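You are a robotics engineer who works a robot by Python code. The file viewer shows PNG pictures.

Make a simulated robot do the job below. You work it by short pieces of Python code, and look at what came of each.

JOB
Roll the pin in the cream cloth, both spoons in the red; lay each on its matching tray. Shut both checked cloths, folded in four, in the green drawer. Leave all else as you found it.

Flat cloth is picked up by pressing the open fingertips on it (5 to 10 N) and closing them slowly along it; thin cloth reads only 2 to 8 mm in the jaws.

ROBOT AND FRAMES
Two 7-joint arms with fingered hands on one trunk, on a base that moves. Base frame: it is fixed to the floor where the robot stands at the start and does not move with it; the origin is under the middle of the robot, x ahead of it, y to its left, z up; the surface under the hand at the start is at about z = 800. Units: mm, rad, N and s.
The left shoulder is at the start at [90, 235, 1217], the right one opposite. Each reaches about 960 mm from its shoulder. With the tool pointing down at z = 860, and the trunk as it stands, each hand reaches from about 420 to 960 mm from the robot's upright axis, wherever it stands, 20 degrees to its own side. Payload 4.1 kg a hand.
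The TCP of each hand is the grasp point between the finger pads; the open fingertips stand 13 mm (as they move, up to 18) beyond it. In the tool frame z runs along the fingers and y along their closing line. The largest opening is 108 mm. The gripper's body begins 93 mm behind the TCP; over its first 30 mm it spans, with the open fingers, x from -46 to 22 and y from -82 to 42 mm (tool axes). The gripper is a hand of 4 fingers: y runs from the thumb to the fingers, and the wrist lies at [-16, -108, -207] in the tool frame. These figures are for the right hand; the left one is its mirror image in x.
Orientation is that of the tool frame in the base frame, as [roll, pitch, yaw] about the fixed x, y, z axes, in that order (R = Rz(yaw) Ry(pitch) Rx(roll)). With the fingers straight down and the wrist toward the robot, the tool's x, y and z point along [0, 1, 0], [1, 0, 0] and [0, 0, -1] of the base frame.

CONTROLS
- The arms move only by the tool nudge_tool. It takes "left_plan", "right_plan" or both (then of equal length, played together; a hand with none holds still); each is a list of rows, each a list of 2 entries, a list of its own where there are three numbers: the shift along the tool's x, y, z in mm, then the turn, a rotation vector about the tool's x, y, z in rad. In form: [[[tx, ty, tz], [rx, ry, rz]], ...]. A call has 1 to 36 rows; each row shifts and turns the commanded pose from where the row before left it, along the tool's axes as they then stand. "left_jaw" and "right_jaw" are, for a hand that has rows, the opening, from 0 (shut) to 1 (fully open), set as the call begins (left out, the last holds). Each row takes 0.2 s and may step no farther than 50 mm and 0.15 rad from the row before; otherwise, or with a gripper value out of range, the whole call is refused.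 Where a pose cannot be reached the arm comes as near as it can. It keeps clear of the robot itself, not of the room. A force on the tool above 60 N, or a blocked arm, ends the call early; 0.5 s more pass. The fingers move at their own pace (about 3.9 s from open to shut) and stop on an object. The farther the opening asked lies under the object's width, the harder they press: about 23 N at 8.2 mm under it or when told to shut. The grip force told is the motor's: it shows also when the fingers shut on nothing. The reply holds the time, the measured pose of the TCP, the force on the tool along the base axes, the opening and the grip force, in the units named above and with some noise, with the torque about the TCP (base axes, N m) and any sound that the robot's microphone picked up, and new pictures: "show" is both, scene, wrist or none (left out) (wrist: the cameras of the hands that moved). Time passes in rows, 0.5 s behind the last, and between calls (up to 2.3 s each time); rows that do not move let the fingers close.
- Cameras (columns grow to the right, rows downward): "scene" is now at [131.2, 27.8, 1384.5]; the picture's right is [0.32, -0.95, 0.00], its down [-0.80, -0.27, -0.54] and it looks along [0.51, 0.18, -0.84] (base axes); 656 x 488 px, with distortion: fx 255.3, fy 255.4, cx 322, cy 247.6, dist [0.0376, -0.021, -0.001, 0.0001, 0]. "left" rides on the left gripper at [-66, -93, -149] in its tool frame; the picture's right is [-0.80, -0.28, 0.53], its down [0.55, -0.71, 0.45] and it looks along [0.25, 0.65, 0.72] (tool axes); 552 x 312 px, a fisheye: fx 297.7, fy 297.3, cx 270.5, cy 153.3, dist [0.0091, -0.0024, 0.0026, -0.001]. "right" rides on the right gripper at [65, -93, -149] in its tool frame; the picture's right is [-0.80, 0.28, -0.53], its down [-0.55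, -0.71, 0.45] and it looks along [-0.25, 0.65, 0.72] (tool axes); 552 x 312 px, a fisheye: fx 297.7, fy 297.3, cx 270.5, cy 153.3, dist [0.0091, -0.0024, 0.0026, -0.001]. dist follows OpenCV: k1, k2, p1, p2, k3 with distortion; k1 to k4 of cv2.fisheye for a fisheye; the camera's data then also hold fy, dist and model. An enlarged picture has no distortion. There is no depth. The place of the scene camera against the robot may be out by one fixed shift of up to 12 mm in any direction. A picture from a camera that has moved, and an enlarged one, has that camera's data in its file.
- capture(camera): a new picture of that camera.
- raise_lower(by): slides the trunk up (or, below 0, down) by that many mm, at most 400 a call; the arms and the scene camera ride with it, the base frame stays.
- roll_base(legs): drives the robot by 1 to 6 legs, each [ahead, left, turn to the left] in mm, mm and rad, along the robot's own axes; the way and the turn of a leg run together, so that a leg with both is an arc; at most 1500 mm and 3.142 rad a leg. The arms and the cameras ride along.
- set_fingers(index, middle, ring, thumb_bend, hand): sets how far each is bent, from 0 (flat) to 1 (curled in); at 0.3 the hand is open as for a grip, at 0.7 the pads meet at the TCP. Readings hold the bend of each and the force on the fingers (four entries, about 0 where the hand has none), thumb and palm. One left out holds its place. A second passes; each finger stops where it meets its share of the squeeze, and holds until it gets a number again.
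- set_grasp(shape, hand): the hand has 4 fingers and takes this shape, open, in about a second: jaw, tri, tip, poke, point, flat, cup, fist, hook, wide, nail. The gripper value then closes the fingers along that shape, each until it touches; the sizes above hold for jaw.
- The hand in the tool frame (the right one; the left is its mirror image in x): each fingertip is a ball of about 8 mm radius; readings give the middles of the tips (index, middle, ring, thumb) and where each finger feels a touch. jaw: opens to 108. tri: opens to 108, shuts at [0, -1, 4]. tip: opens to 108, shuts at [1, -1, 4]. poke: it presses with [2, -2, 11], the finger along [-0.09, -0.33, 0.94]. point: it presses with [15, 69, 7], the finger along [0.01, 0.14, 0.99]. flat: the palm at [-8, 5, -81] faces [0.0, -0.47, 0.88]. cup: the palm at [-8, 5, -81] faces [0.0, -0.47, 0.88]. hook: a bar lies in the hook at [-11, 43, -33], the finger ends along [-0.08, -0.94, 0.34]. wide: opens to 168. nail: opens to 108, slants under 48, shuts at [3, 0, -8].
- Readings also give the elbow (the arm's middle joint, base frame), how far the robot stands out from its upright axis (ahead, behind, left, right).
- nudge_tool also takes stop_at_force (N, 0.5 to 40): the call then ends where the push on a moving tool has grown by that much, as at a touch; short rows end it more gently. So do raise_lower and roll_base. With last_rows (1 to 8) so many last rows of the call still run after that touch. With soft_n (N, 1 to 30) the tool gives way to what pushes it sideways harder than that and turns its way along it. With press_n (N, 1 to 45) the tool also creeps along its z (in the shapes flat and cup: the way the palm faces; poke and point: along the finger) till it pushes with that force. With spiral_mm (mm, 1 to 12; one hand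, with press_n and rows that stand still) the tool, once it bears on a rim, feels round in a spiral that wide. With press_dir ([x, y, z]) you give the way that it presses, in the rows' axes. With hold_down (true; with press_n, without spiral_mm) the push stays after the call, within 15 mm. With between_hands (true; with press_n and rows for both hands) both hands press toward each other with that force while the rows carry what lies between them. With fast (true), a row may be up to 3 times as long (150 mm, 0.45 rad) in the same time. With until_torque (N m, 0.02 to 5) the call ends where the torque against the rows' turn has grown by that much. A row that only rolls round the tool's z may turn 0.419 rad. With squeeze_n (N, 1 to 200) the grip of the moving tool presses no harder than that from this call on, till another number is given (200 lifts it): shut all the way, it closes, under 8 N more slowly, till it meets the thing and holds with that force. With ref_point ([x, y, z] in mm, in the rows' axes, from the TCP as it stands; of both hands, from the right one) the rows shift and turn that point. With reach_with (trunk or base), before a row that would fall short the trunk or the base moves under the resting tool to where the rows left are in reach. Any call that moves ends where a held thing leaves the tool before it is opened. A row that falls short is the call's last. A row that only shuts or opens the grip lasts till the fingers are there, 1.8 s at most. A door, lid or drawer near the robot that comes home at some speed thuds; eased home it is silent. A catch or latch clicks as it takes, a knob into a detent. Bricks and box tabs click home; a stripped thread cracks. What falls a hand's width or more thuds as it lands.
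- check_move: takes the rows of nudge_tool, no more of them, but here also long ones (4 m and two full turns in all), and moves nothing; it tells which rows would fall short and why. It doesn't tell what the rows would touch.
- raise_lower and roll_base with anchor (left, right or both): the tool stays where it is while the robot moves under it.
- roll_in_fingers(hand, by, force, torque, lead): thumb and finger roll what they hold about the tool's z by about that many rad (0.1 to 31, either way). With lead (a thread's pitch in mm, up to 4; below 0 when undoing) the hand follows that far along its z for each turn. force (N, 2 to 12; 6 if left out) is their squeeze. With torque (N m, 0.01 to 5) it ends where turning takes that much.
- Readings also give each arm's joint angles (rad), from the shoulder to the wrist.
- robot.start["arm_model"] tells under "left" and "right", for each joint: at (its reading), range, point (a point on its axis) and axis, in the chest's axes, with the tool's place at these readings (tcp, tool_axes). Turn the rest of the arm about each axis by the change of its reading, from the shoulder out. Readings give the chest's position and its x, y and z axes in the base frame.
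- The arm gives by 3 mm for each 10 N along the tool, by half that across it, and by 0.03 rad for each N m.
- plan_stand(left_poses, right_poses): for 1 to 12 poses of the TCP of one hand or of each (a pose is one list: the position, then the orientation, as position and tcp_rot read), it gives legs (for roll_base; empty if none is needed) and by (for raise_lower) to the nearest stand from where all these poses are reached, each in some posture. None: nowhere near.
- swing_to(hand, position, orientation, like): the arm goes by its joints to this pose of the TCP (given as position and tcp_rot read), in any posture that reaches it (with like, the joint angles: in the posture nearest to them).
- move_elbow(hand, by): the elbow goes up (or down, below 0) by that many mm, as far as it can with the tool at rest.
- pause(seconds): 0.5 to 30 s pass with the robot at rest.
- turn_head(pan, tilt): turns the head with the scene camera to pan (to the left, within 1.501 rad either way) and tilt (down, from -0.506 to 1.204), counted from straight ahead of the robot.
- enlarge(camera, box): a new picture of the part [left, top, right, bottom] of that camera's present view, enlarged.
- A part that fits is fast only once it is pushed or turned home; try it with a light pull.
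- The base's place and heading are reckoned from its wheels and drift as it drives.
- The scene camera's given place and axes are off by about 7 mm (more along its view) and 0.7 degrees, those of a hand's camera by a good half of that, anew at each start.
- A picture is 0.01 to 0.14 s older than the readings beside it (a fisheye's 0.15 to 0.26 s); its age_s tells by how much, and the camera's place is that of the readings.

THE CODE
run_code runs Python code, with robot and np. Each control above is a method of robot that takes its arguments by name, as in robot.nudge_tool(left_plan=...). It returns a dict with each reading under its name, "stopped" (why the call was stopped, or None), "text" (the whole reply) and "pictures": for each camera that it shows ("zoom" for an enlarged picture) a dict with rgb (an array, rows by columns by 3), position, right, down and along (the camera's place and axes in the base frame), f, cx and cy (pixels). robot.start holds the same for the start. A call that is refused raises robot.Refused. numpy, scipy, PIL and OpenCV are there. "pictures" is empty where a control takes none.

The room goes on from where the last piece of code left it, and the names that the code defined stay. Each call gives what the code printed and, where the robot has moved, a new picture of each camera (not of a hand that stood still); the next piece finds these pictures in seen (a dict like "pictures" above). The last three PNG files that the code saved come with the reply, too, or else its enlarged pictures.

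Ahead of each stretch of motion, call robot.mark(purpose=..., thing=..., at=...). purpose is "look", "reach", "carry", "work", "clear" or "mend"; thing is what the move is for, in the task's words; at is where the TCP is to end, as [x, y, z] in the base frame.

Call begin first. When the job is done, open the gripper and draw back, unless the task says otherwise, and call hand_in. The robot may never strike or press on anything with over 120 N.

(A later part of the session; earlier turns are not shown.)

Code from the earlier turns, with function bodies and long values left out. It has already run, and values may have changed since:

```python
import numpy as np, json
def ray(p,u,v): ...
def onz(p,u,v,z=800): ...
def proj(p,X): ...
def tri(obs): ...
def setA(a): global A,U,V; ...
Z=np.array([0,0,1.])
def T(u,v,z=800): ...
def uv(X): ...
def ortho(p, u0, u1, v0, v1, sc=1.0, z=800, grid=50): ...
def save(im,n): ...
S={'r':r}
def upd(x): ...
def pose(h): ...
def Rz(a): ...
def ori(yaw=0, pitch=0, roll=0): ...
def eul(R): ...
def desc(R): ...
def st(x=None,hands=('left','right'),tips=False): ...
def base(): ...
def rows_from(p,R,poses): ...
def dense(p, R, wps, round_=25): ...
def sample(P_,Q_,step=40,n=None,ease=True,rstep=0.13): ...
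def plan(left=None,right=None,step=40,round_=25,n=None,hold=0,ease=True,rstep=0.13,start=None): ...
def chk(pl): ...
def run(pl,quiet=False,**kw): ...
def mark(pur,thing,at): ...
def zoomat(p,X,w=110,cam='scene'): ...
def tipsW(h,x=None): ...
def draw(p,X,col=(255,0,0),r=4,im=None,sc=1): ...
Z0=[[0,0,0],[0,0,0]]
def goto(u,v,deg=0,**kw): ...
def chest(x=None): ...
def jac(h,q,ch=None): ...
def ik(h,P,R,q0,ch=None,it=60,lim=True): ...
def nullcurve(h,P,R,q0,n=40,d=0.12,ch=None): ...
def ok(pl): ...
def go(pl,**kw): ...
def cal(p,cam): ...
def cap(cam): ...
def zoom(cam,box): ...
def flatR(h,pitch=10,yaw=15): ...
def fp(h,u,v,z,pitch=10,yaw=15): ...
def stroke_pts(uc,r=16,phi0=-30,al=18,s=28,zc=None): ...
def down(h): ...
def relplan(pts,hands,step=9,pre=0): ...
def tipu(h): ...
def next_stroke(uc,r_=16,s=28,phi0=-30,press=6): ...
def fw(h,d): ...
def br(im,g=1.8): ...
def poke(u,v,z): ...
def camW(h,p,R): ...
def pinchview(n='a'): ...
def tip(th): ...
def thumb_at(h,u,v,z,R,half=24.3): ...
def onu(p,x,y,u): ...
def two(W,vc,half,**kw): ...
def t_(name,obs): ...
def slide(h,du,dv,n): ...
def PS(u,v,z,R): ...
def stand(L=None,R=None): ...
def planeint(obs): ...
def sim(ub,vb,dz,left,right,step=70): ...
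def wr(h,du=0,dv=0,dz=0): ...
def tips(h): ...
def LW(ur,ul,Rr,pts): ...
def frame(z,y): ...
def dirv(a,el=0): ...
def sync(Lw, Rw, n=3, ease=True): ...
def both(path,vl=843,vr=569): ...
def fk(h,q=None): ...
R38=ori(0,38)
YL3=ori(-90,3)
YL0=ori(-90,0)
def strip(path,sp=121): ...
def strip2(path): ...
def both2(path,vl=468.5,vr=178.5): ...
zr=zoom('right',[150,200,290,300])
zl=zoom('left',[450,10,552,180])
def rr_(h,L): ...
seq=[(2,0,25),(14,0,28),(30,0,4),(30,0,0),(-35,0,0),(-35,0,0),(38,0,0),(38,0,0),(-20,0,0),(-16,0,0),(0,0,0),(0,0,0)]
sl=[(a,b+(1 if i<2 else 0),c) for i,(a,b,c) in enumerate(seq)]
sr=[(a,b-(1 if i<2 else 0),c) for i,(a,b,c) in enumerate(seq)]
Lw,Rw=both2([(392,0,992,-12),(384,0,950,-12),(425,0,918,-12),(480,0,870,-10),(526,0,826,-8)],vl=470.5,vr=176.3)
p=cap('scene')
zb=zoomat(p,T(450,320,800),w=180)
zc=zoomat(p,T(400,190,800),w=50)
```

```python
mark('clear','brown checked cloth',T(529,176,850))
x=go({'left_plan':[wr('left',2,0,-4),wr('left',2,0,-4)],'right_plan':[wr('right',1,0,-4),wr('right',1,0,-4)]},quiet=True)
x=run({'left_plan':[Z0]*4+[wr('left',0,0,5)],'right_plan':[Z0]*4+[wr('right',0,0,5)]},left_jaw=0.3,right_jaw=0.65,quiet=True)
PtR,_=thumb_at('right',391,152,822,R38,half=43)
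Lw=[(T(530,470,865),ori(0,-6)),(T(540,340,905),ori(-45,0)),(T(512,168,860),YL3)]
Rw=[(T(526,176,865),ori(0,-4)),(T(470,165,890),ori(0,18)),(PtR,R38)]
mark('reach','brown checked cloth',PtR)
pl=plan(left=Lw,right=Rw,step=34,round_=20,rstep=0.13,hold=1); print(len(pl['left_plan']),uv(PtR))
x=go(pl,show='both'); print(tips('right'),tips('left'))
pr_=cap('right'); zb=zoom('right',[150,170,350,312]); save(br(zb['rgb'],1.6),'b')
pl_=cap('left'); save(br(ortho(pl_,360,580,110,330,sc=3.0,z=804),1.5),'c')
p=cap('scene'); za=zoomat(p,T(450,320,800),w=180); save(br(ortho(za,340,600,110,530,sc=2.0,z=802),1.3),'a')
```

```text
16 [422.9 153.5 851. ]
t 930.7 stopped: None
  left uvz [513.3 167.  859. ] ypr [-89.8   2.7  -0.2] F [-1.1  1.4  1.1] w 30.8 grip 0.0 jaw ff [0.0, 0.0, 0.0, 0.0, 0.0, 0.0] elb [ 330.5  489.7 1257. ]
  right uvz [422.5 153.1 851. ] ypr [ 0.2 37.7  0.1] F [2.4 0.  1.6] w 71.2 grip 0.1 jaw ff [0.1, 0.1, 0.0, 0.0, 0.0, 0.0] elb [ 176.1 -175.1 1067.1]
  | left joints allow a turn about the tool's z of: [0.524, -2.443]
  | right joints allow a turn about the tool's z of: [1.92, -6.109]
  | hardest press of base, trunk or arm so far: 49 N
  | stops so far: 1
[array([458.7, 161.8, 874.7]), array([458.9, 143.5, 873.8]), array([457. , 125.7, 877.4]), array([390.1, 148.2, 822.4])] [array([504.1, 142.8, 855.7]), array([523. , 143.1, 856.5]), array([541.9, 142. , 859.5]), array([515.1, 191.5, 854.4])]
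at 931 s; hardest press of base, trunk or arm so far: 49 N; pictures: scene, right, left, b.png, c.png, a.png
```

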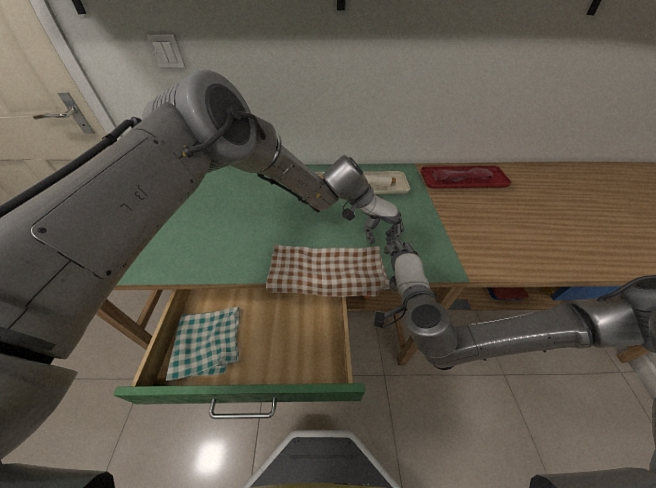

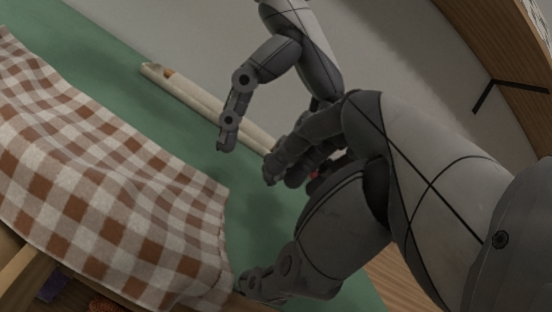

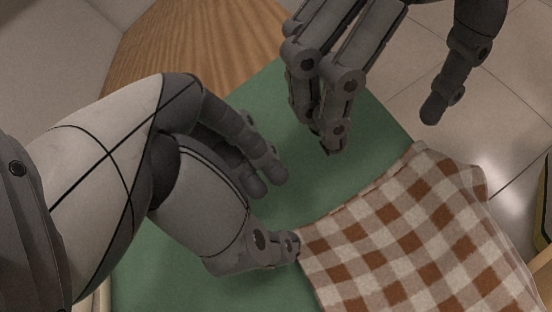

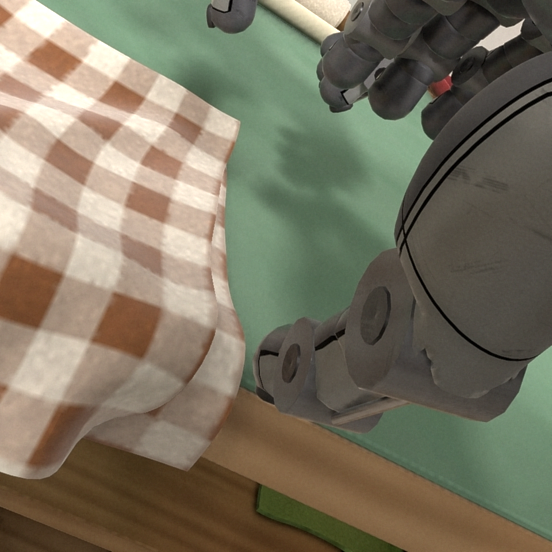

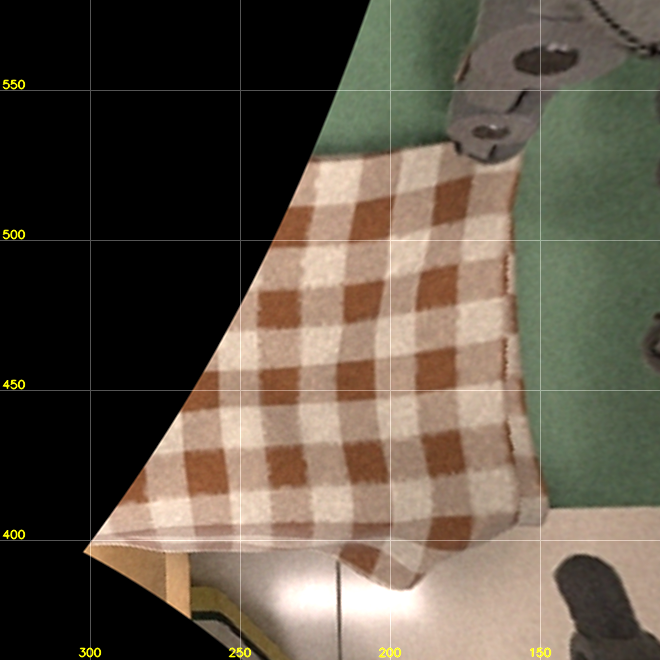

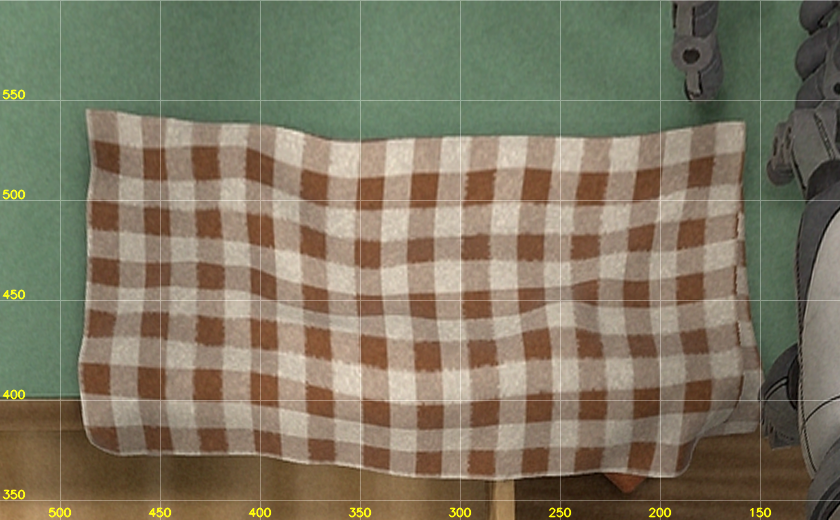

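```python
print('bottom corner',[uv(onu(zb,190,470,u)) for u in (402,396,390,384)],'edge R cam',[uv(onz(zb,*px,800)) for px in [(245,393),(540,530)]])
Pt,Rt=thumb_at('left',507,196,811,YL3)
mark('work','brown checked cloth',Pt+U*19)
x=go(plan(left=[(Pt+Z*15,Rt),(Pt,Rt)],step=12,round_=6),quiet=True)
x=run({'left_plan':[Z0,Z0,wr('left',3),wr('left',5),wr('left',6),wr('left',5),Z0]},press_n=5); print(tips('left'))
zb=zoom('right',[120,190,300,312]); save(br(zb['rgb'],1.6),'b')
pl_=cap('left'); save(br(ortho(pl_,360,580,110,330,sc=3.0,z=804),1.5),'c')
p=cap('scene'); za=zoomat(p,T(400,200,800),w=60); save(br(za['rgb'],1.5),'a')
```

```text
bottom corner [array([402. , 146.4, 778.7]), array([396. , 149.4, 784.4]), array([390. , 152.5, 790.1]), array([384. , 155.5, 795.8])] edge R cam [array([408.3, 144.8, 800. ]), array([414.5,  39.4, 800. ])]
t 934.0 stopped: None
  left uvz [522.7 171.5 814.5] ypr [-90.1   2.8   0.1] F [-5.5  1.1  4.6] w 31.2 grip 0.1 jaw ff [0.0, 0.1, 0.1, 0.1, 0.0, 0.0] elb [ 332.   493.7 1201. ]
  | left joints allow a turn about the tool's z of: [0.349, -2.443]
  | hardest press of base, trunk or arm so far: 49 N
  | stops so far: 1
[array([513.3, 147.3, 811.2]), array([532.2, 147.5, 812.1]), array([551.1, 146.4, 815.2]), array([523.4, 195.9, 809.9])]
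at 934 s; hardest press of base, trunk or arm so far: 49 N; pictures: scene, left, b.png, c.png, a.png
```

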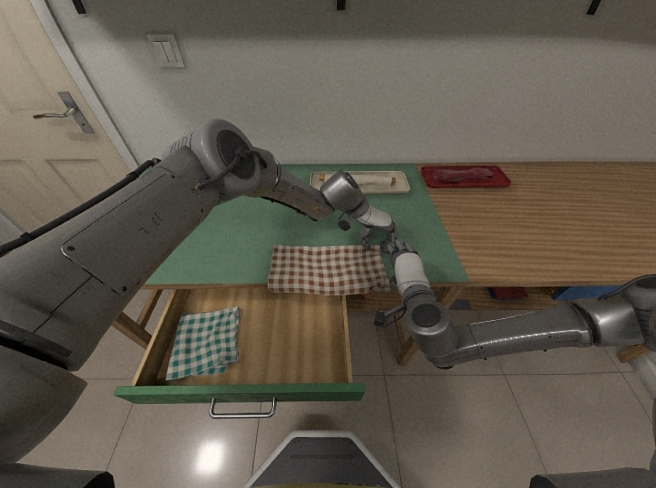

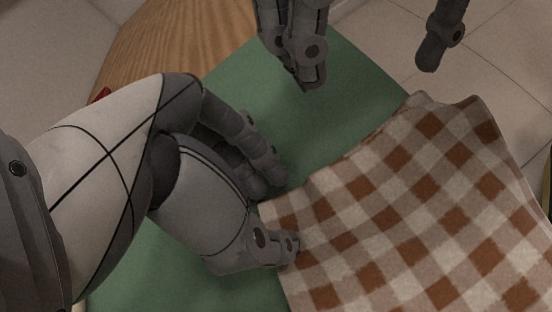

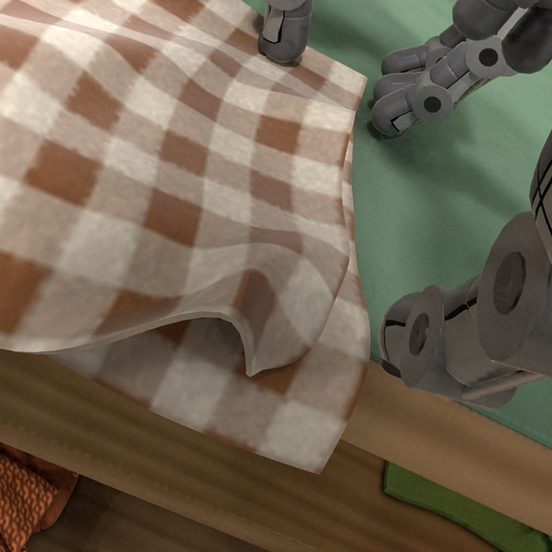

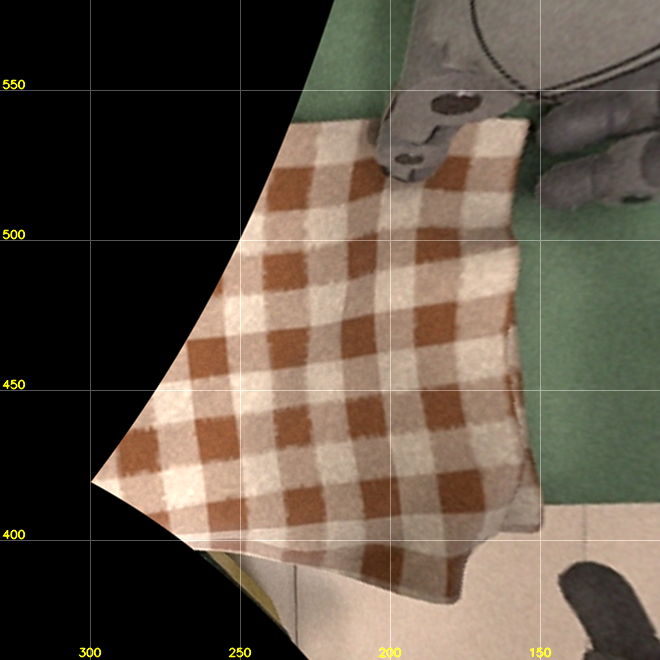

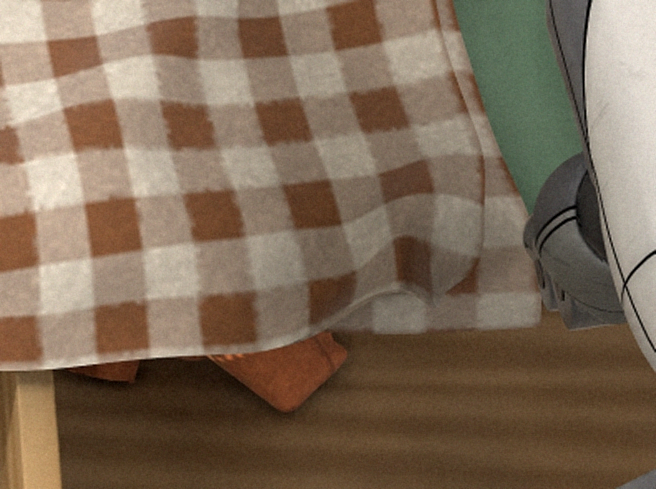

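```python
zl=zoom('left',[395,70,505,170]); save(br(zl['rgb'],1.6),'c')
for nm,o in [('tip',[(zb,250,376),(za,437,303)]),('arch',[(zb,222,314),(za,395,290)]),('bottom corner',[(zb,320,473),(za,541,326)]),('hem',[(zb,100,338),(za,325,333)])]:
    X,e=tri(o); print(nm,uv(X),e,proj(zl,X)[0].round())
for px in [(250,376),(222,314),(320,473),(230,440),(120,390)]:
    print(px,[uv(onu(zb,*px,u)) for u in (400,393,386,379)])
```

```text
tip [377.6 177.5 810.5] [0.1, 0.1] [371. 156.]
arch [373.9 190.  822.4] [0.4, 0.4] [477. 126.]
bottom corner [384.3 148.3 790.4] [1.5, 1.5] [208. 171.]
hem [368.3 205.9 812.4] [0.8, 0.8] [624. 210.]
(250, 376) [array([400. , 169.5, 790.7]), array([393. , 171.9, 796.9]), array([386. , 174.4, 803.1]), array([379. , 176.8, 809.3])]
(222, 314) [array([400. , 183. , 801.3]), array([393. , 184.8, 807. ]), array([386. , 186.6, 812.6]), array([379. , 188.4, 818.3])]
(320, 473) [array([400. , 141.3, 775.8]), array([393. , 145.2, 782.7]), array([386. , 149. , 789.6]), array([379. , 152.9, 796.5])]
(230, 440) [array([400. , 163.9, 773.6]), array([393. , 166.6, 780.6]), array([386. , 169.4, 787.6]), array([379. , 172.1, 794.7])]
(120, 390) [array([400. , 191.1, 773.3]), array([393. , 192.4, 780.3]), array([386. , 193.8, 787.4]), array([379. , 195.2, 794.4])]
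at 934 s; hardest press of base, trunk or arm so far: 49 N; pictures: c.png
```

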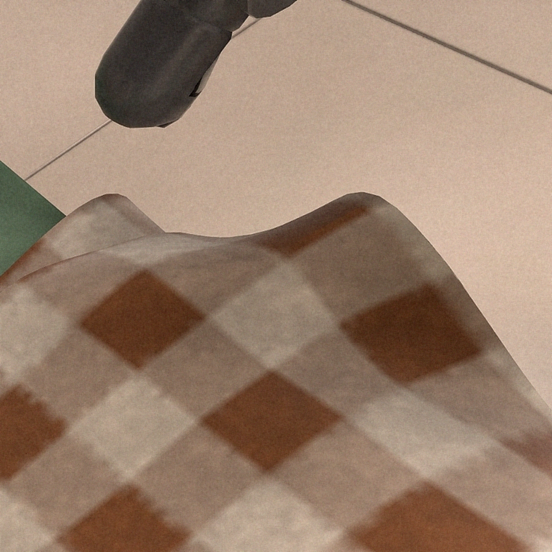

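```python
mark('reach','brown checked cloth',T(434,176,792))
x=go(plan(right=[(T(396,165,836),R38),(T(397,176,793),R38),(T(434.5,176,792),R38)],step=18,round_=10,hold=1),right_jaw=0.72,show='wrist'); print(tips('right'))
zd=zoom('right',[170,190,330,310]); save(br(zd['rgb'],1.8),'b')
zl=zoom('left',[395,60,520,180]); save(br(zl['rgb'],1.6),'c')
for px in [(200,250),(250,280),(300,300)]: print(px,[uv(onu(zd,*px,u)) for u in (400,393)])
```

```text
t 937.2 stopped: None
  right uvz [435.8 176.4 791.8] ypr [-0.  38.1 -0.3] F [-1.5 -0.5  0.7] w 64.7 grip 0.5 jaw ff [0.0, 0.0, 0.1, 0.0, 1.1, 0.0] elb [ 185.2 -140.1 1027. ]
  | right joints allow a turn about the tool's z of: [2.094, -6.109]
  | hardest press of base, trunk or arm so far: 49 N
  | stops so far: 1
[array([467.4, 184.7, 810.9]), array([468.7, 166.7, 813. ]), array([462.4, 148.7, 812.9]), array([405.8, 172.4, 764.8])]
(200, 250) [array([400. , 200.7, 779.2]), array([393. , 203.1, 783.3])]
(250, 280) [array([400. , 190.8, 779. ]), array([393. , 193.7, 783.1])]
(300, 300) [array([400. , 181.7, 780.2]), array([393. , 185.1, 784.3])]
at 937 s; hardest press of base, trunk or arm so far: 49 N; pictures: scene, right, b.png, c.png
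```

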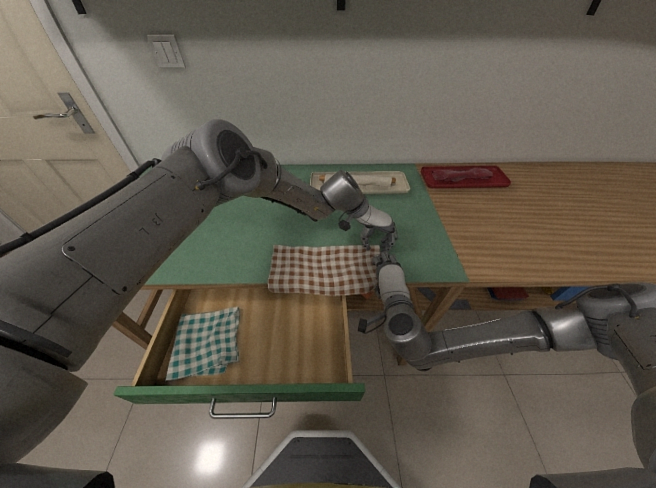

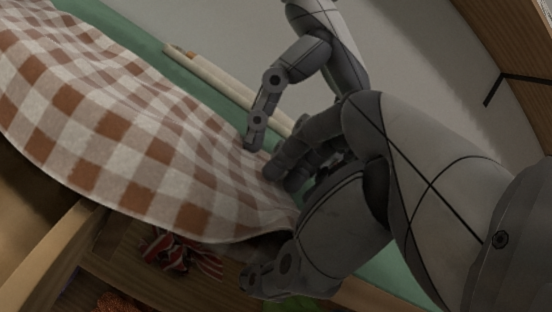

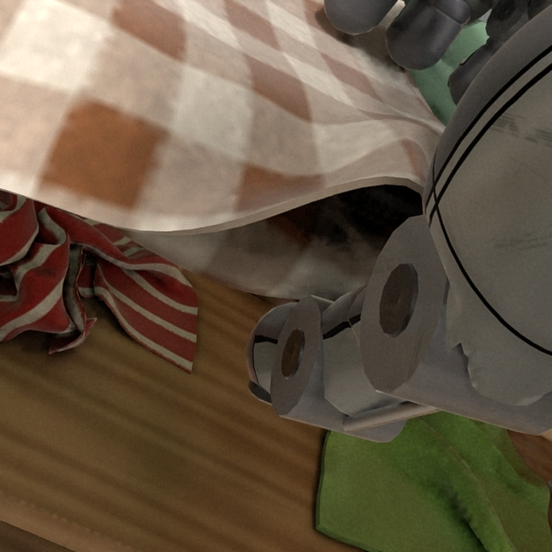

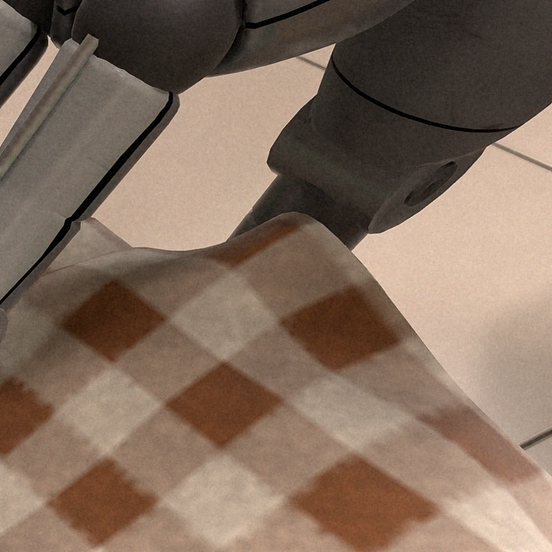

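```python
st(hands=['right'],tips=True); print(S['r']['text'][-1100:])
zd=zoom('right',[230,225,310,285]); save(br(zd['rgb'],2.6),'b')
for px in [(100,200),(200,240),(280,255)]: print(px,[uv(onu(zd,*px,u)) for u in (402,396,390)])
```

```text
t 937.2 stopped: None
  right uvz [435.8 176.4 791.8] ypr [-0.  38.1 -0.3] F [-1.5 -0.5  0.7] w 64.7 grip 0.5 jaw ff [0.0, 0.0, 0.1, 0.0, 1.1, 0.0] elb [ 185.2 -140.1 1027. ]
    tips [[8.3, 36.6, 4.4], [-9.7, 38.9, 3.6], [-27.7, 33.9, -0.1], [-4.0, -40.3, 2.8]] q [0.771, 0.848, -1.751, 1.939, -0.656, -1.443, 2.093] bend [0.48, 0.47, 0.51, 0.44]
  | right joints allow a turn about the tool's z of: [2.094, -6.109]
  | hardest press of base, trunk or arm so far: 49 N
  | stops so far: 1
28.5, 25.1, 0.6], [2.1, -25.0, 4.0]]
left_joint angles: [1.616, 0.148, -2.34, 0.967, 0.386, 0.527, 1.368]
left_elbow: [509.0, 308.0, 1201.0]
right_position: [469.6, -23.5, 791.8]
right_tcp_rot: [2.477, 0.004, 1.133]
right_wrist_force: [-1.6, 0.2, 0.7]
right_moment: [0.08, -0.14, 0.06]
right_width: 64.7
right_finger_force: 0.5
right_shape: jaw
right_bend: [0.48, 0.47, 0.51, 0.44]
right_finger forces: [0.0, 0.0, 0.1, 0.0, 1.1, 0.0]
right_fingertips: [[8.3, 36.6, 4.4], [-9.7, 38.9, 3.6], [-27.7, 33.9, -0.1], [-4.0, -40.3, 2.8]]
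right_touch: [-, -, -, [-4.2, -33.7, -1.1]]
right_joint angles: [0.771, 0.848, -1.751, 1.939, -0.656, -1.443, 2.093]
right_elbow: [109.0, -205.0, 1027.0]
right joints allow a turn about the tool's z of: [2.094, -6.109]
trunk travel left (down, up): [-715.0, 225.0]
robot x, y, heading: [17.1, 361.3, -0.432]
stands out: [720.0, 290.0, 310.0, 560.0]
chest position: [22.0, 358.1, 1207.7]
chest axes: [[0.9074, -0.4201, -0.0038], [0.4202, 0.9075, 0.0015], [0.0028, -0.003, 1.0]]
head pan, tilt: [0.0, 0.85]
hardest press of base, trunk or arm so far: 49 N
stops so far: 1
(100, 200) [array([402. , 192.6, 785.8]), array([396., 195., 789.]), array([390. , 197.4, 792.1])]
(200, 240) [array([402. , 184. , 787.1]), array([396. , 186.8, 790.2]), array([390. , 189.6, 793.3])]
(280, 255) [array([402. , 177.8, 789.4]), array([396. , 180.9, 792.4]), array([390. , 184. , 795.4])]
at 937 s; hardest press of base, trunk or arm so far: 49 N; pictures: b.png
```

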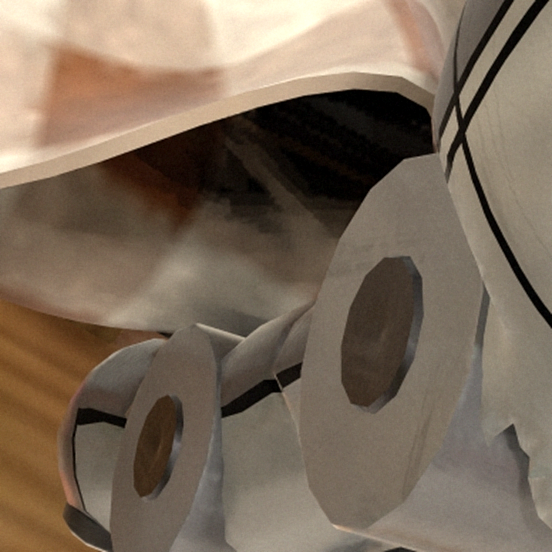

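```python
mark('reach','brown checked cloth',T(404,176,813))
x=run({'right_plan':[wr('right',-4,0,1),wr('right',-2,0,3),Z0]}); st(hands=['right'],tips=True); print(tips('right'))
zd=zoom('right',[190,190,330,310]); save(br(zd['rgb'],2.0),'b')
```

```text
t 938.4 stopped: None
  right uvz [430.5 176.7 795.7] ypr [-0.  38.1 -0.3] F [ 1.1 -0.   0.9] w 74.0 grip 0.2 jaw ff [0.0, 0.0, 0.0, 0.1, 0.1, 0.0] elb [ 182.9 -142.2 1026. ]
  | right joints allow a turn about the tool's z of: [2.094, -6.109]
  | hardest press of base, trunk or arm so far: 49 N
  | stops so far: 1
t 938.4 stopped: None
  right uvz [430.5 176.7 795.7] ypr [-0.  38.1 -0.3] F [ 1.1 -0.   0.9] w 74.0 grip 0.2 jaw ff [0.0, 0.0, 0.0, 0.1, 0.1, 0.0] elb [ 182.9 -142.2 1026. ]
    tips [[7.8, 46.2, 3.9], [-10.9, 45.1, 4.5], [-27.9, 45.7, 1.5], [-5.0, -46.4, 3.1]] q [0.766, 0.853, -1.749, 1.96, -0.66, -1.457, 2.082] bend [0.42, 0.42, 0.42, 0.44]
  | right joints allow a turn about the tool's z of: [2.094, -6.109]
  | hardest press of base, trunk or arm so far: 49 N
  | stops so far: 1
[array([469.3, 184.5, 821.1]), array([468.8, 165.8, 820. ]), array([467.3, 148.8, 822.8]), array([395.9, 171.7, 764.7])]
at 938 s; hardest press of base, trunk or arm so far: 49 N; pictures: scene, right, b.png
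```

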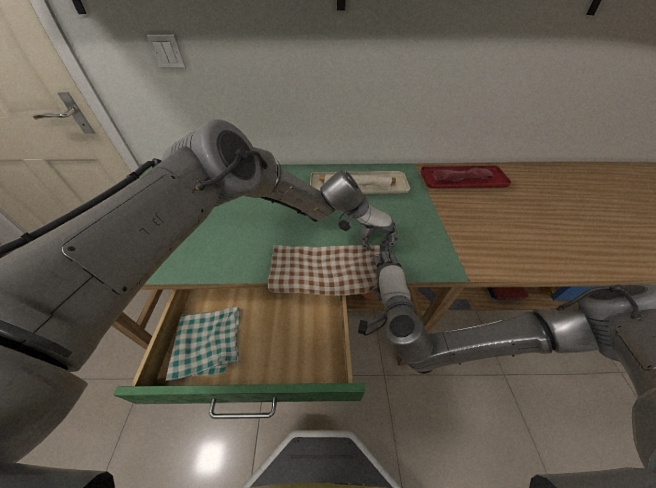

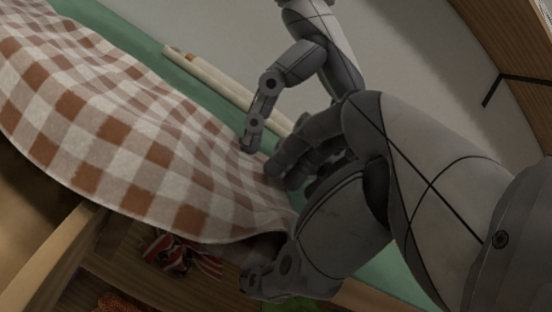

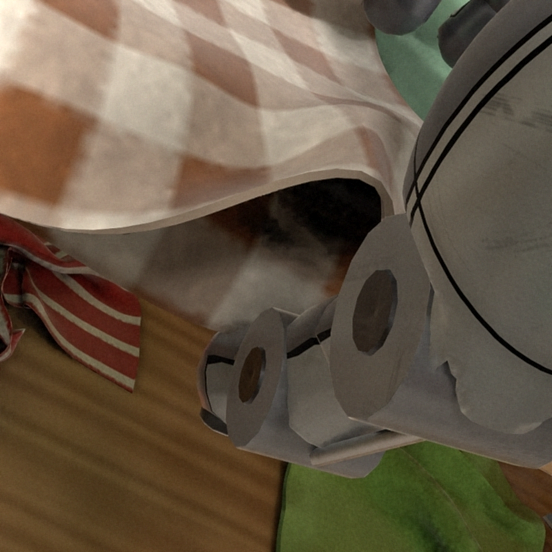

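```python
for px in [(100,275),(150,300),(215,329)]: print(px,[uv(onu(zd,*px,u)) for u in (402,396,390,384)])
zl=zoom('left',[395,60,520,180]); save(br(zl['rgb'],1.6),'c')
p=cap('scene'); za=zoomat(p,T(400,200,800),w=50); save(br(za['rgb'],1.6),'a')
zd2=zoom('right',[220,235,290,290]); save(br(zd2['rgb'],2.8),'b')
```

```text
(100, 275) [array([402. , 201.6, 772. ]), array([396. , 203.5, 775.9]), array([390. , 205.4, 779.7]), array([384. , 207.3, 783.5])]
(150, 300) [array([402. , 193.1, 772.4]), array([396. , 195.4, 776.2]), array([390. , 197.7, 780. ]), array([384. , 200. , 783.8])]
(215, 329) [array([402. , 182. , 773.3]), array([396. , 184.8, 777.1]), array([390. , 187.6, 780.9]), array([384. , 190.3, 784.7])]
at 938 s; hardest press of base, trunk or arm so far: 49 N; pictures: c.png, a.png, b.png
```

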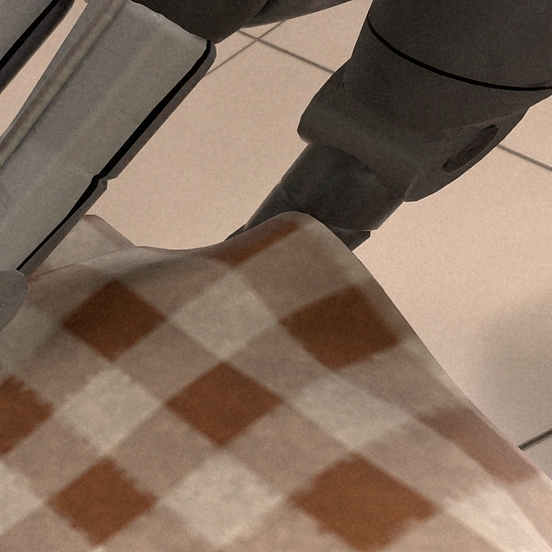

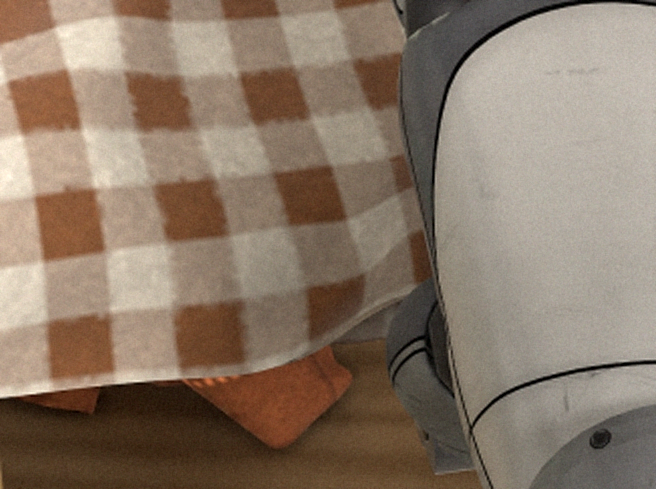

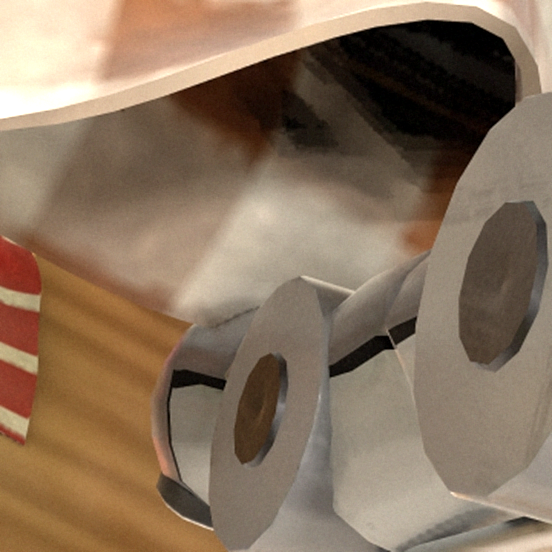

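```python
x=run({'right_plan':[wr('right',0,0,-5),wr('right',5,0,-0.5),wr('right',4.5,0,0.5),wr('right',-3,0,5),wr('right',-2.5,0,6)]},quiet=True); print(tips('right'),S['r']['right_width'])
zd=zoom('right',[190,190,330,310]); save(br(zd['rgb'],2.2),'b')
```

```text
[array([472.3, 184.2, 827.3]), array([472.1, 165.9, 827.7]), array([470.3, 148.4, 829.8]), array([399.5, 171.3, 772. ])] 75.8
at 940 s; hardest press of base, trunk or arm so far: 49 N; pictures: scene, right, b.png
```

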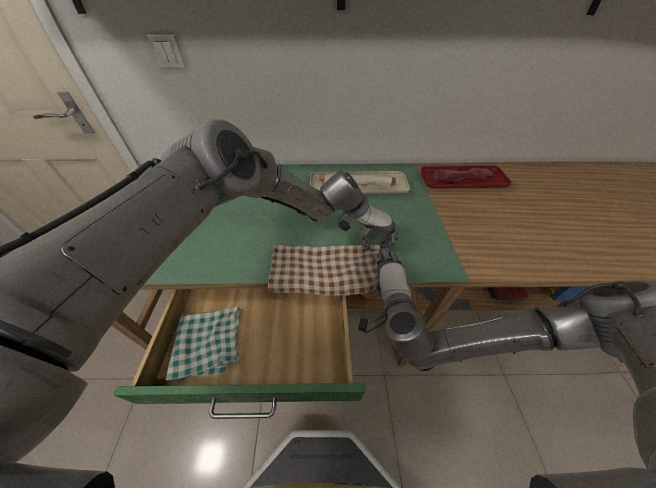

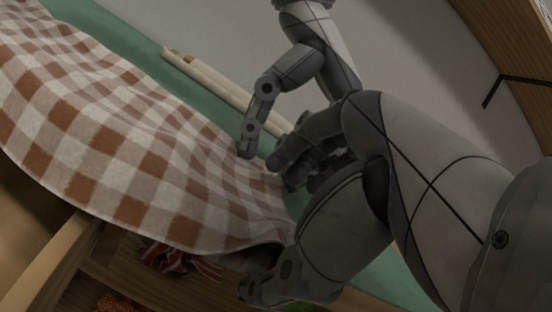

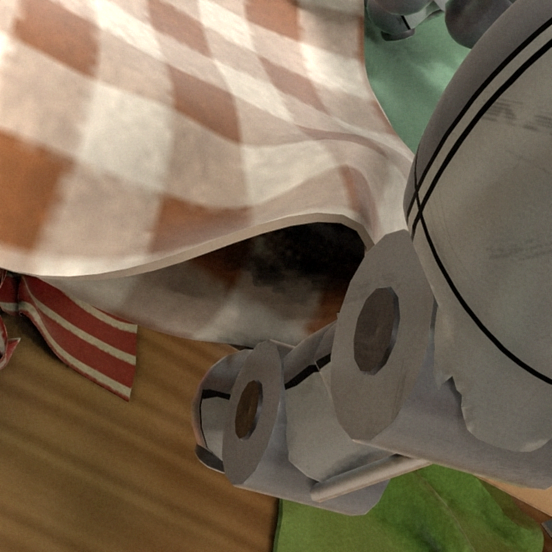

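```python
c=uv(pose('right')[0]); du=403.3-c[0]; dz=813.5-c[2]; print(c,du,dz)
wu=np.array([1.3]*6+[0.743]*7); wu/=wu.sum()
rr=[wr('right',du*w,0,dz/13) for w in wu]+[Z0]*3
x=run({'right_plan':rr},right_jaw=0,squeeze_n=16,show='wrist'); st(tips=True); print(tips('right'))
zd=zoom('right',[170,160,330,300]); save(br(zd['rgb'],1.8),'b')
zc=zoom('left',[380,60,530,200]); save(br(zc['rgb'],1.6),'c')
zl=zoom('left',[210,140,380,300]); save(br(zl['rgb'],1.6),'a')
```

```text
[433.5 176.4 801.9] -30.21638248202845 11.600000000000023
t 943.6 stopped: None
  right uvz [404.5 176.4 815.7] ypr [-0.2 38.3 -0.2] F [ 3.8 -0.   3.6] w 0.0 grip 16.0 jaw ff [0.1, 0.0, 0.0, 0.0, 0.0, 0.0] elb [ 177.7 -150.1 1030. ]
  | right joints allow a turn about the tool's z of: [1.92, -6.109]
  | hardest press of base, trunk or arm so far: 49 N
  | stops so far: 1
t 943.6 stopped: None
  left uvz [524.3 171.8 814.3] ypr [-90.1   2.9   0.2] F [-3.   1.7  3.5] w 32.8 grip 0.0 jaw ff [0.1, 0.1, 0.0, 0.0, 0.1, 0.0] elb [ 332.   493.7 1201. ]
    tips [[-9.3, 24.0, 4.5], [9.6, 23.8, 3.6], [28.5, 25.1, 0.6], [1.8, -25.5, 2.9]] q [1.614, 0.148, -2.339, 0.967, 0.387, 0.527, 1.367] bend [0.57, 0.58, 0.58, 0.57]
  right uvz [404.5 176.4 815.7] ypr [-0.2 38.3 -0.2] F [ 3.8 -0.   3.6] w 0.0 grip 16.0 jaw ff [0.1, 0.0, 0.0, 0.0, 0.0, 0.0] elb [ 177.7 -150.1 1030. ]
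    tips [[14.0, 2.6, 4.8], [-10.0, 5.2, 6.2], [-28.3, 0.5, 0.4], [-0.2, -12.2, 4.1]] q [0.757, 0.878, -1.766, 2.063, -0.679, -1.532, 2.046] bend [0.68, 0.7, 0.72, 0.69]
  | right joints allow a turn about the tool's z of: [1.92, -6.109]
  | hardest press of base, trunk or arm so far: 49 N
  | stops so far: 1
[array([409.6, 190.4, 813.5]), array([412.4, 166.4, 814.1]), array([405. , 148.1, 815.8]), array([397.5, 176.2, 804.9])]
at 944 s; hardest press of base, trunk or arm so far: 49 N; pictures: scene, right, b.png, c.png, a.png
```

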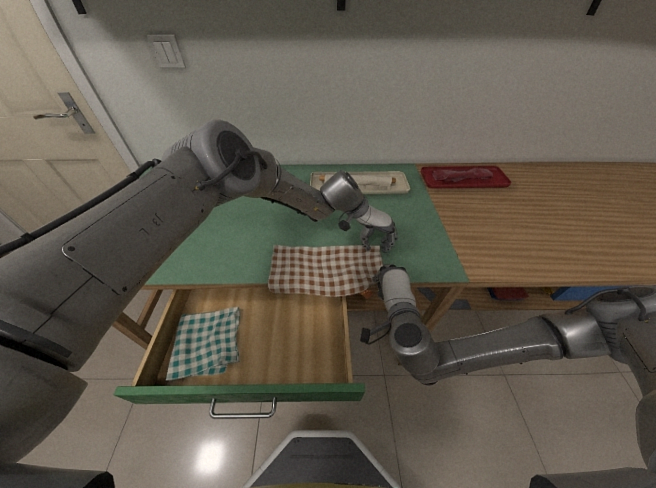

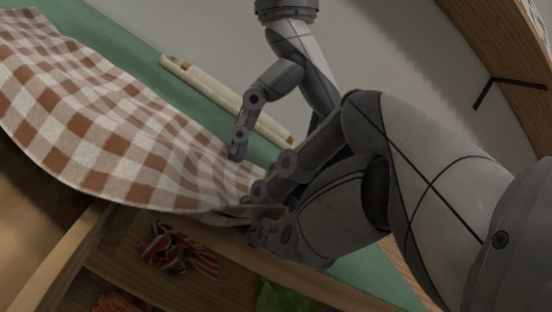

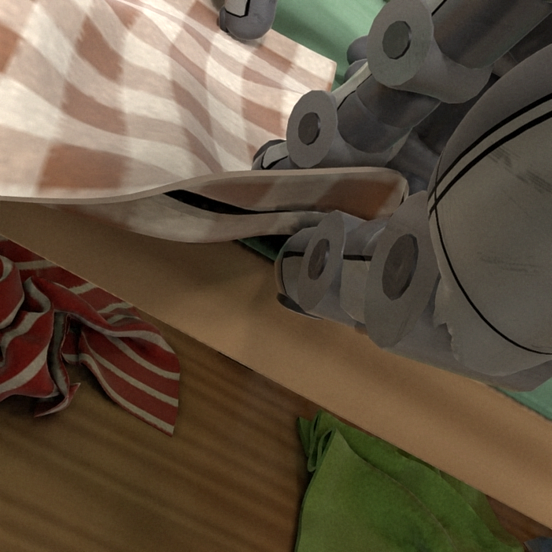

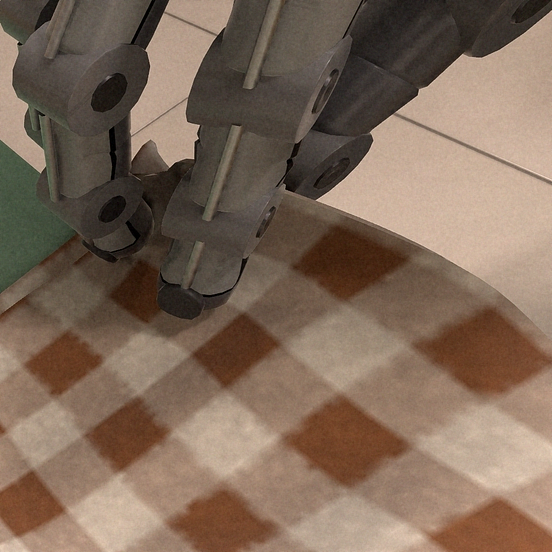

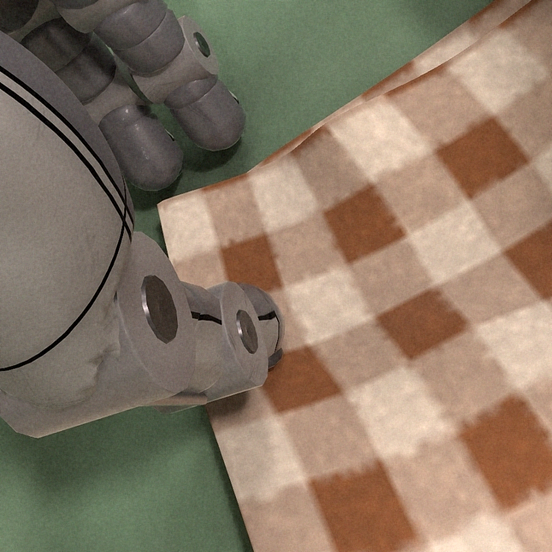

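```python
mark('reach','brown checked cloth',T(527,179,813))
x=run({'left_plan':[[wr('left',2,0,-1)[0],[np.radians(3.7),0,0]],Z0,Z0]},press_n=7,quiet=True); print(tips('left'),desc(pose('left')[1]))
x=run({'left_plan':[wr('left',0,1.3,0)]*6+[Z0]*4},press_n=7,left_jaw=0,squeeze_n=16,show='wrist'); st(tips=True); print(tips('left'))
zc=zoom('left',[210,140,380,300]); save(br(zc['rgb'],1.6),'c')
p=cap('scene'); za=zoomat(p,T(500,185,810),w=70); save(br(za['rgb'],1.5),'a')
```

```text
[array([518.5, 149.3, 808.6]), array([535.8, 147.8, 809.1]), array([554.7, 146.5, 812.1]), array([528.4, 196.6, 809.8])] [-90.   -0.3   0. ]
t 947.5 stopped: None
  left uvz [526.3 179.1 813.9] ypr [-89.9  -0.4   0. ] F [-6.9 -2.8  9. ] w 0.0 grip 16.0 jaw ff [0.1, 1.3, 0.1, 0.0, 0.0, 0.1] elb [ 330.4  483.  1208. ]
  | left joints allow a turn about the tool's z of: [0.349, -2.094]
  | hardest press of base, trunk or arm so far: 49 N
  | stops so far: 1
t 947.5 stopped: None
  left uvz [526.3 179.1 813.9] ypr [-89.9  -0.4   0. ] F [-6.9 -2.8  9. ] w 0.0 grip 16.0 jaw ff [0.1, 1.3, 0.1, 0.0, 0.0, 0.1] elb [ 330.4  483.  1208. ]
    tips [[-9.3, -2.0, 3.4], [10.3, 5.6, 5.7], [27.8, 0.9, 0.1], [-0.3, -15.2, 2.9]] q [1.644, 0.122, -2.402, 0.944, 0.38, 0.553, 1.424] bend [0.71, 0.7, 0.71, 0.65]
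  right uvz [404.8 177.3 815.7] ypr [-0.2 38.4 -0.1] F [3.4 1.5 4.4] w 0.0 grip 16.1 jaw ff [0.1, 0.0, 0.0, 0.0, 0.0, 0.1] elb [ 177.7 -150.1 1029. ]
    tips [[13.8, 1.6, 4.0], [-9.7, 3.8, 6.3], [-28.3, 0.5, 0.4], [-0.2, -12.2, 4.1]] q [0.757, 0.876, -1.765, 2.061, -0.679, -1.531, 2.046] bend [0.68, 0.7, 0.72, 0.7]
  | left joints allow a turn about the tool's z of: [0.349, -2.094]
  | hardest press of base, trunk or arm so far: 49 N
  | stops so far: 1
[array([517. , 181.1, 810.5]), array([536.6, 173.5, 808.2]), array([554.1, 178.2, 813.8]), array([526. , 194.3, 811.1])]
at 948 s; hardest press of base, trunk or arm so far: 49 N; pictures: scene, left, c.png, a.png
```

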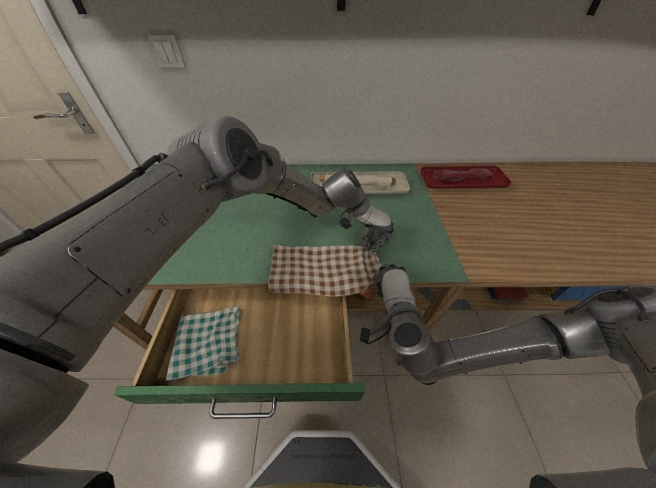

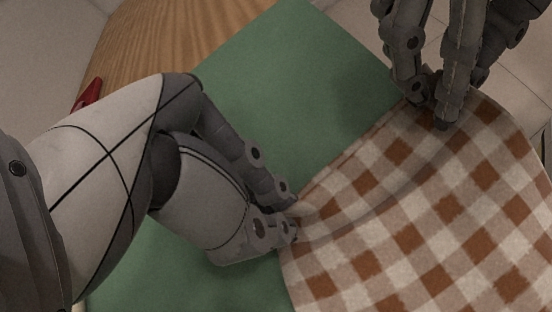

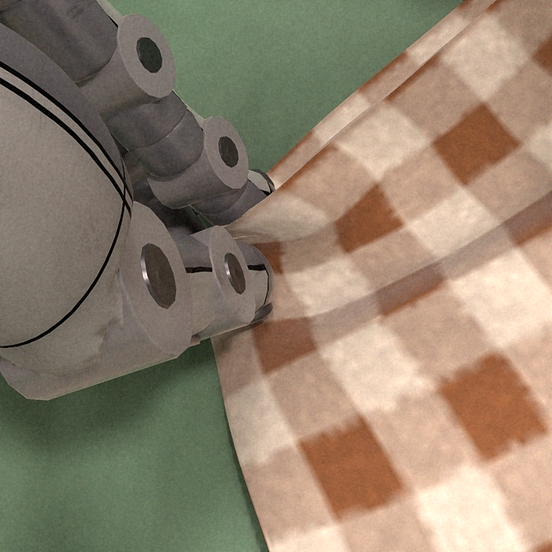

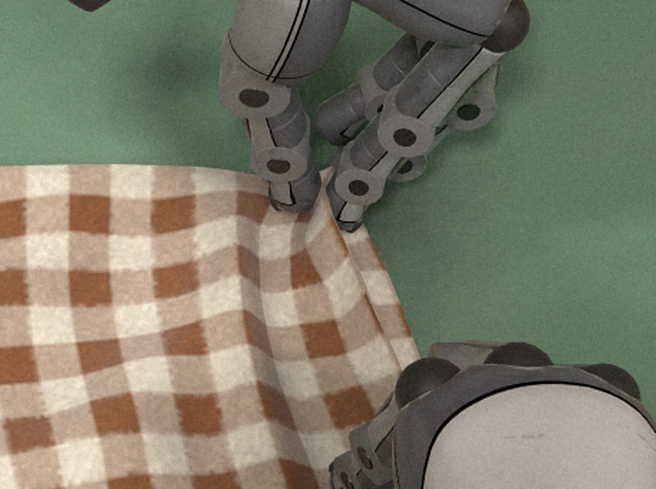

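```python
def strip3(path,sp):
    return [(T(u+np.sqrt(sp**2-dz**2-dv**2),v+dv,z+dz),YL0) for u,v,z,pit,dv,dz in path],[(T(u,v,z),ori(0,pit)) for u,v,z,pit,dv,dz in path]
Lw,Rw=strip3([(407,180,835,35,2,0),(409,190,875,27,0,4)],116)
mark('carry','brown checked cloth',Rw[-1][0])
x=go(sync(Lw,Rw,3),show='both'); st(tips=True)
zc=zoom('left',[210,100,480,312]); save(br(zc['rgb'],1.6),'c')
p=cap('scene'); za=zoomat(p,T(500,200,850),w=90); save(br(za['rgb'],1.5),'a')
zd=zoom('right',[170,80,370,280]); save(br(zd['rgb'],1.8),'b')
```

```text
t 950.3 stopped: None
  left uvz [524.7 190.2 875.6] ypr [-89.9  -0.4   0. ] F [-3.8 -0.6  0.6] w 0.0 grip 16.3 jaw ff [0.0, 0.1, 0.1, 0.0, 0.1, 0.1] elb [ 335.8  516.4 1252. ]
  right uvz [407.9 189.8 873.1] ypr [-0.1 26.8  0.1] F [1.9 1.  1.3] w 0.0 grip 16.2 jaw ff [0.0, 0.0, 0.0, 0.0, 0.1, 0.1] elb [ 203.1 -154.9 1074. ]
  | left joints allow a turn about the tool's z of: [0.524, -1.222]
  | right joints allow a turn about the tool's z of: [1.396, -4.712]
  | hardest press of base, trunk or arm so far: 49 N
  | stops so far: 1
t 950.3 stopped: None
  left uvz [524.7 190.2 875.6] ypr [-89.9  -0.4   0. ] F [-3.8 -0.6  0.6] w 0.0 grip 16.3 jaw ff [0.0, 0.1, 0.1, 0.0, 0.1, 0.1] elb [ 335.8  516.4 1252. ]
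    tips [[-9.3, -2.0, 3.4], [9.3, 3.4, 5.2], [26.9, 1.4, 0.2], [-0.3, -15.2, 2.9]] q [1.712, 0.25, -2.26, 1.054, 0.122, 0.557, 1.606] bend [0.71, 0.71, 0.71, 0.65]
  right uvz [407.9 189.8 873.1] ypr [-0.1 26.8  0.1] F [1.9 1.  1.3] w 0.0 grip 16.2 jaw ff [0.0, 0.0, 0.0, 0.0, 0.1, 0.1] elb [ 203.1 -154.9 1074. ]
    tips [[12.9, 1.0, 4.4], [-8.7, 4.0, 6.1], [-28.3, 0.5, 0.4], [0.8, -10.1, 4.0]] q [0.881, 0.932, -1.672, 2.29, -0.321, -1.55, 1.894] bend [0.7, 0.7, 0.72, 0.7]
  | left joints allow a turn about the tool's z of: [0.524, -1.222]
  | right joints allow a turn about the tool's z of: [1.396, -4.712]
  | hardest press of base, trunk or arm so far: 49 N
  | stops so far: 1
at 953 s; hardest press of base, trunk or arm so far: 49 N; pictures: scene, right, left, c.png, a.png, b.png
```

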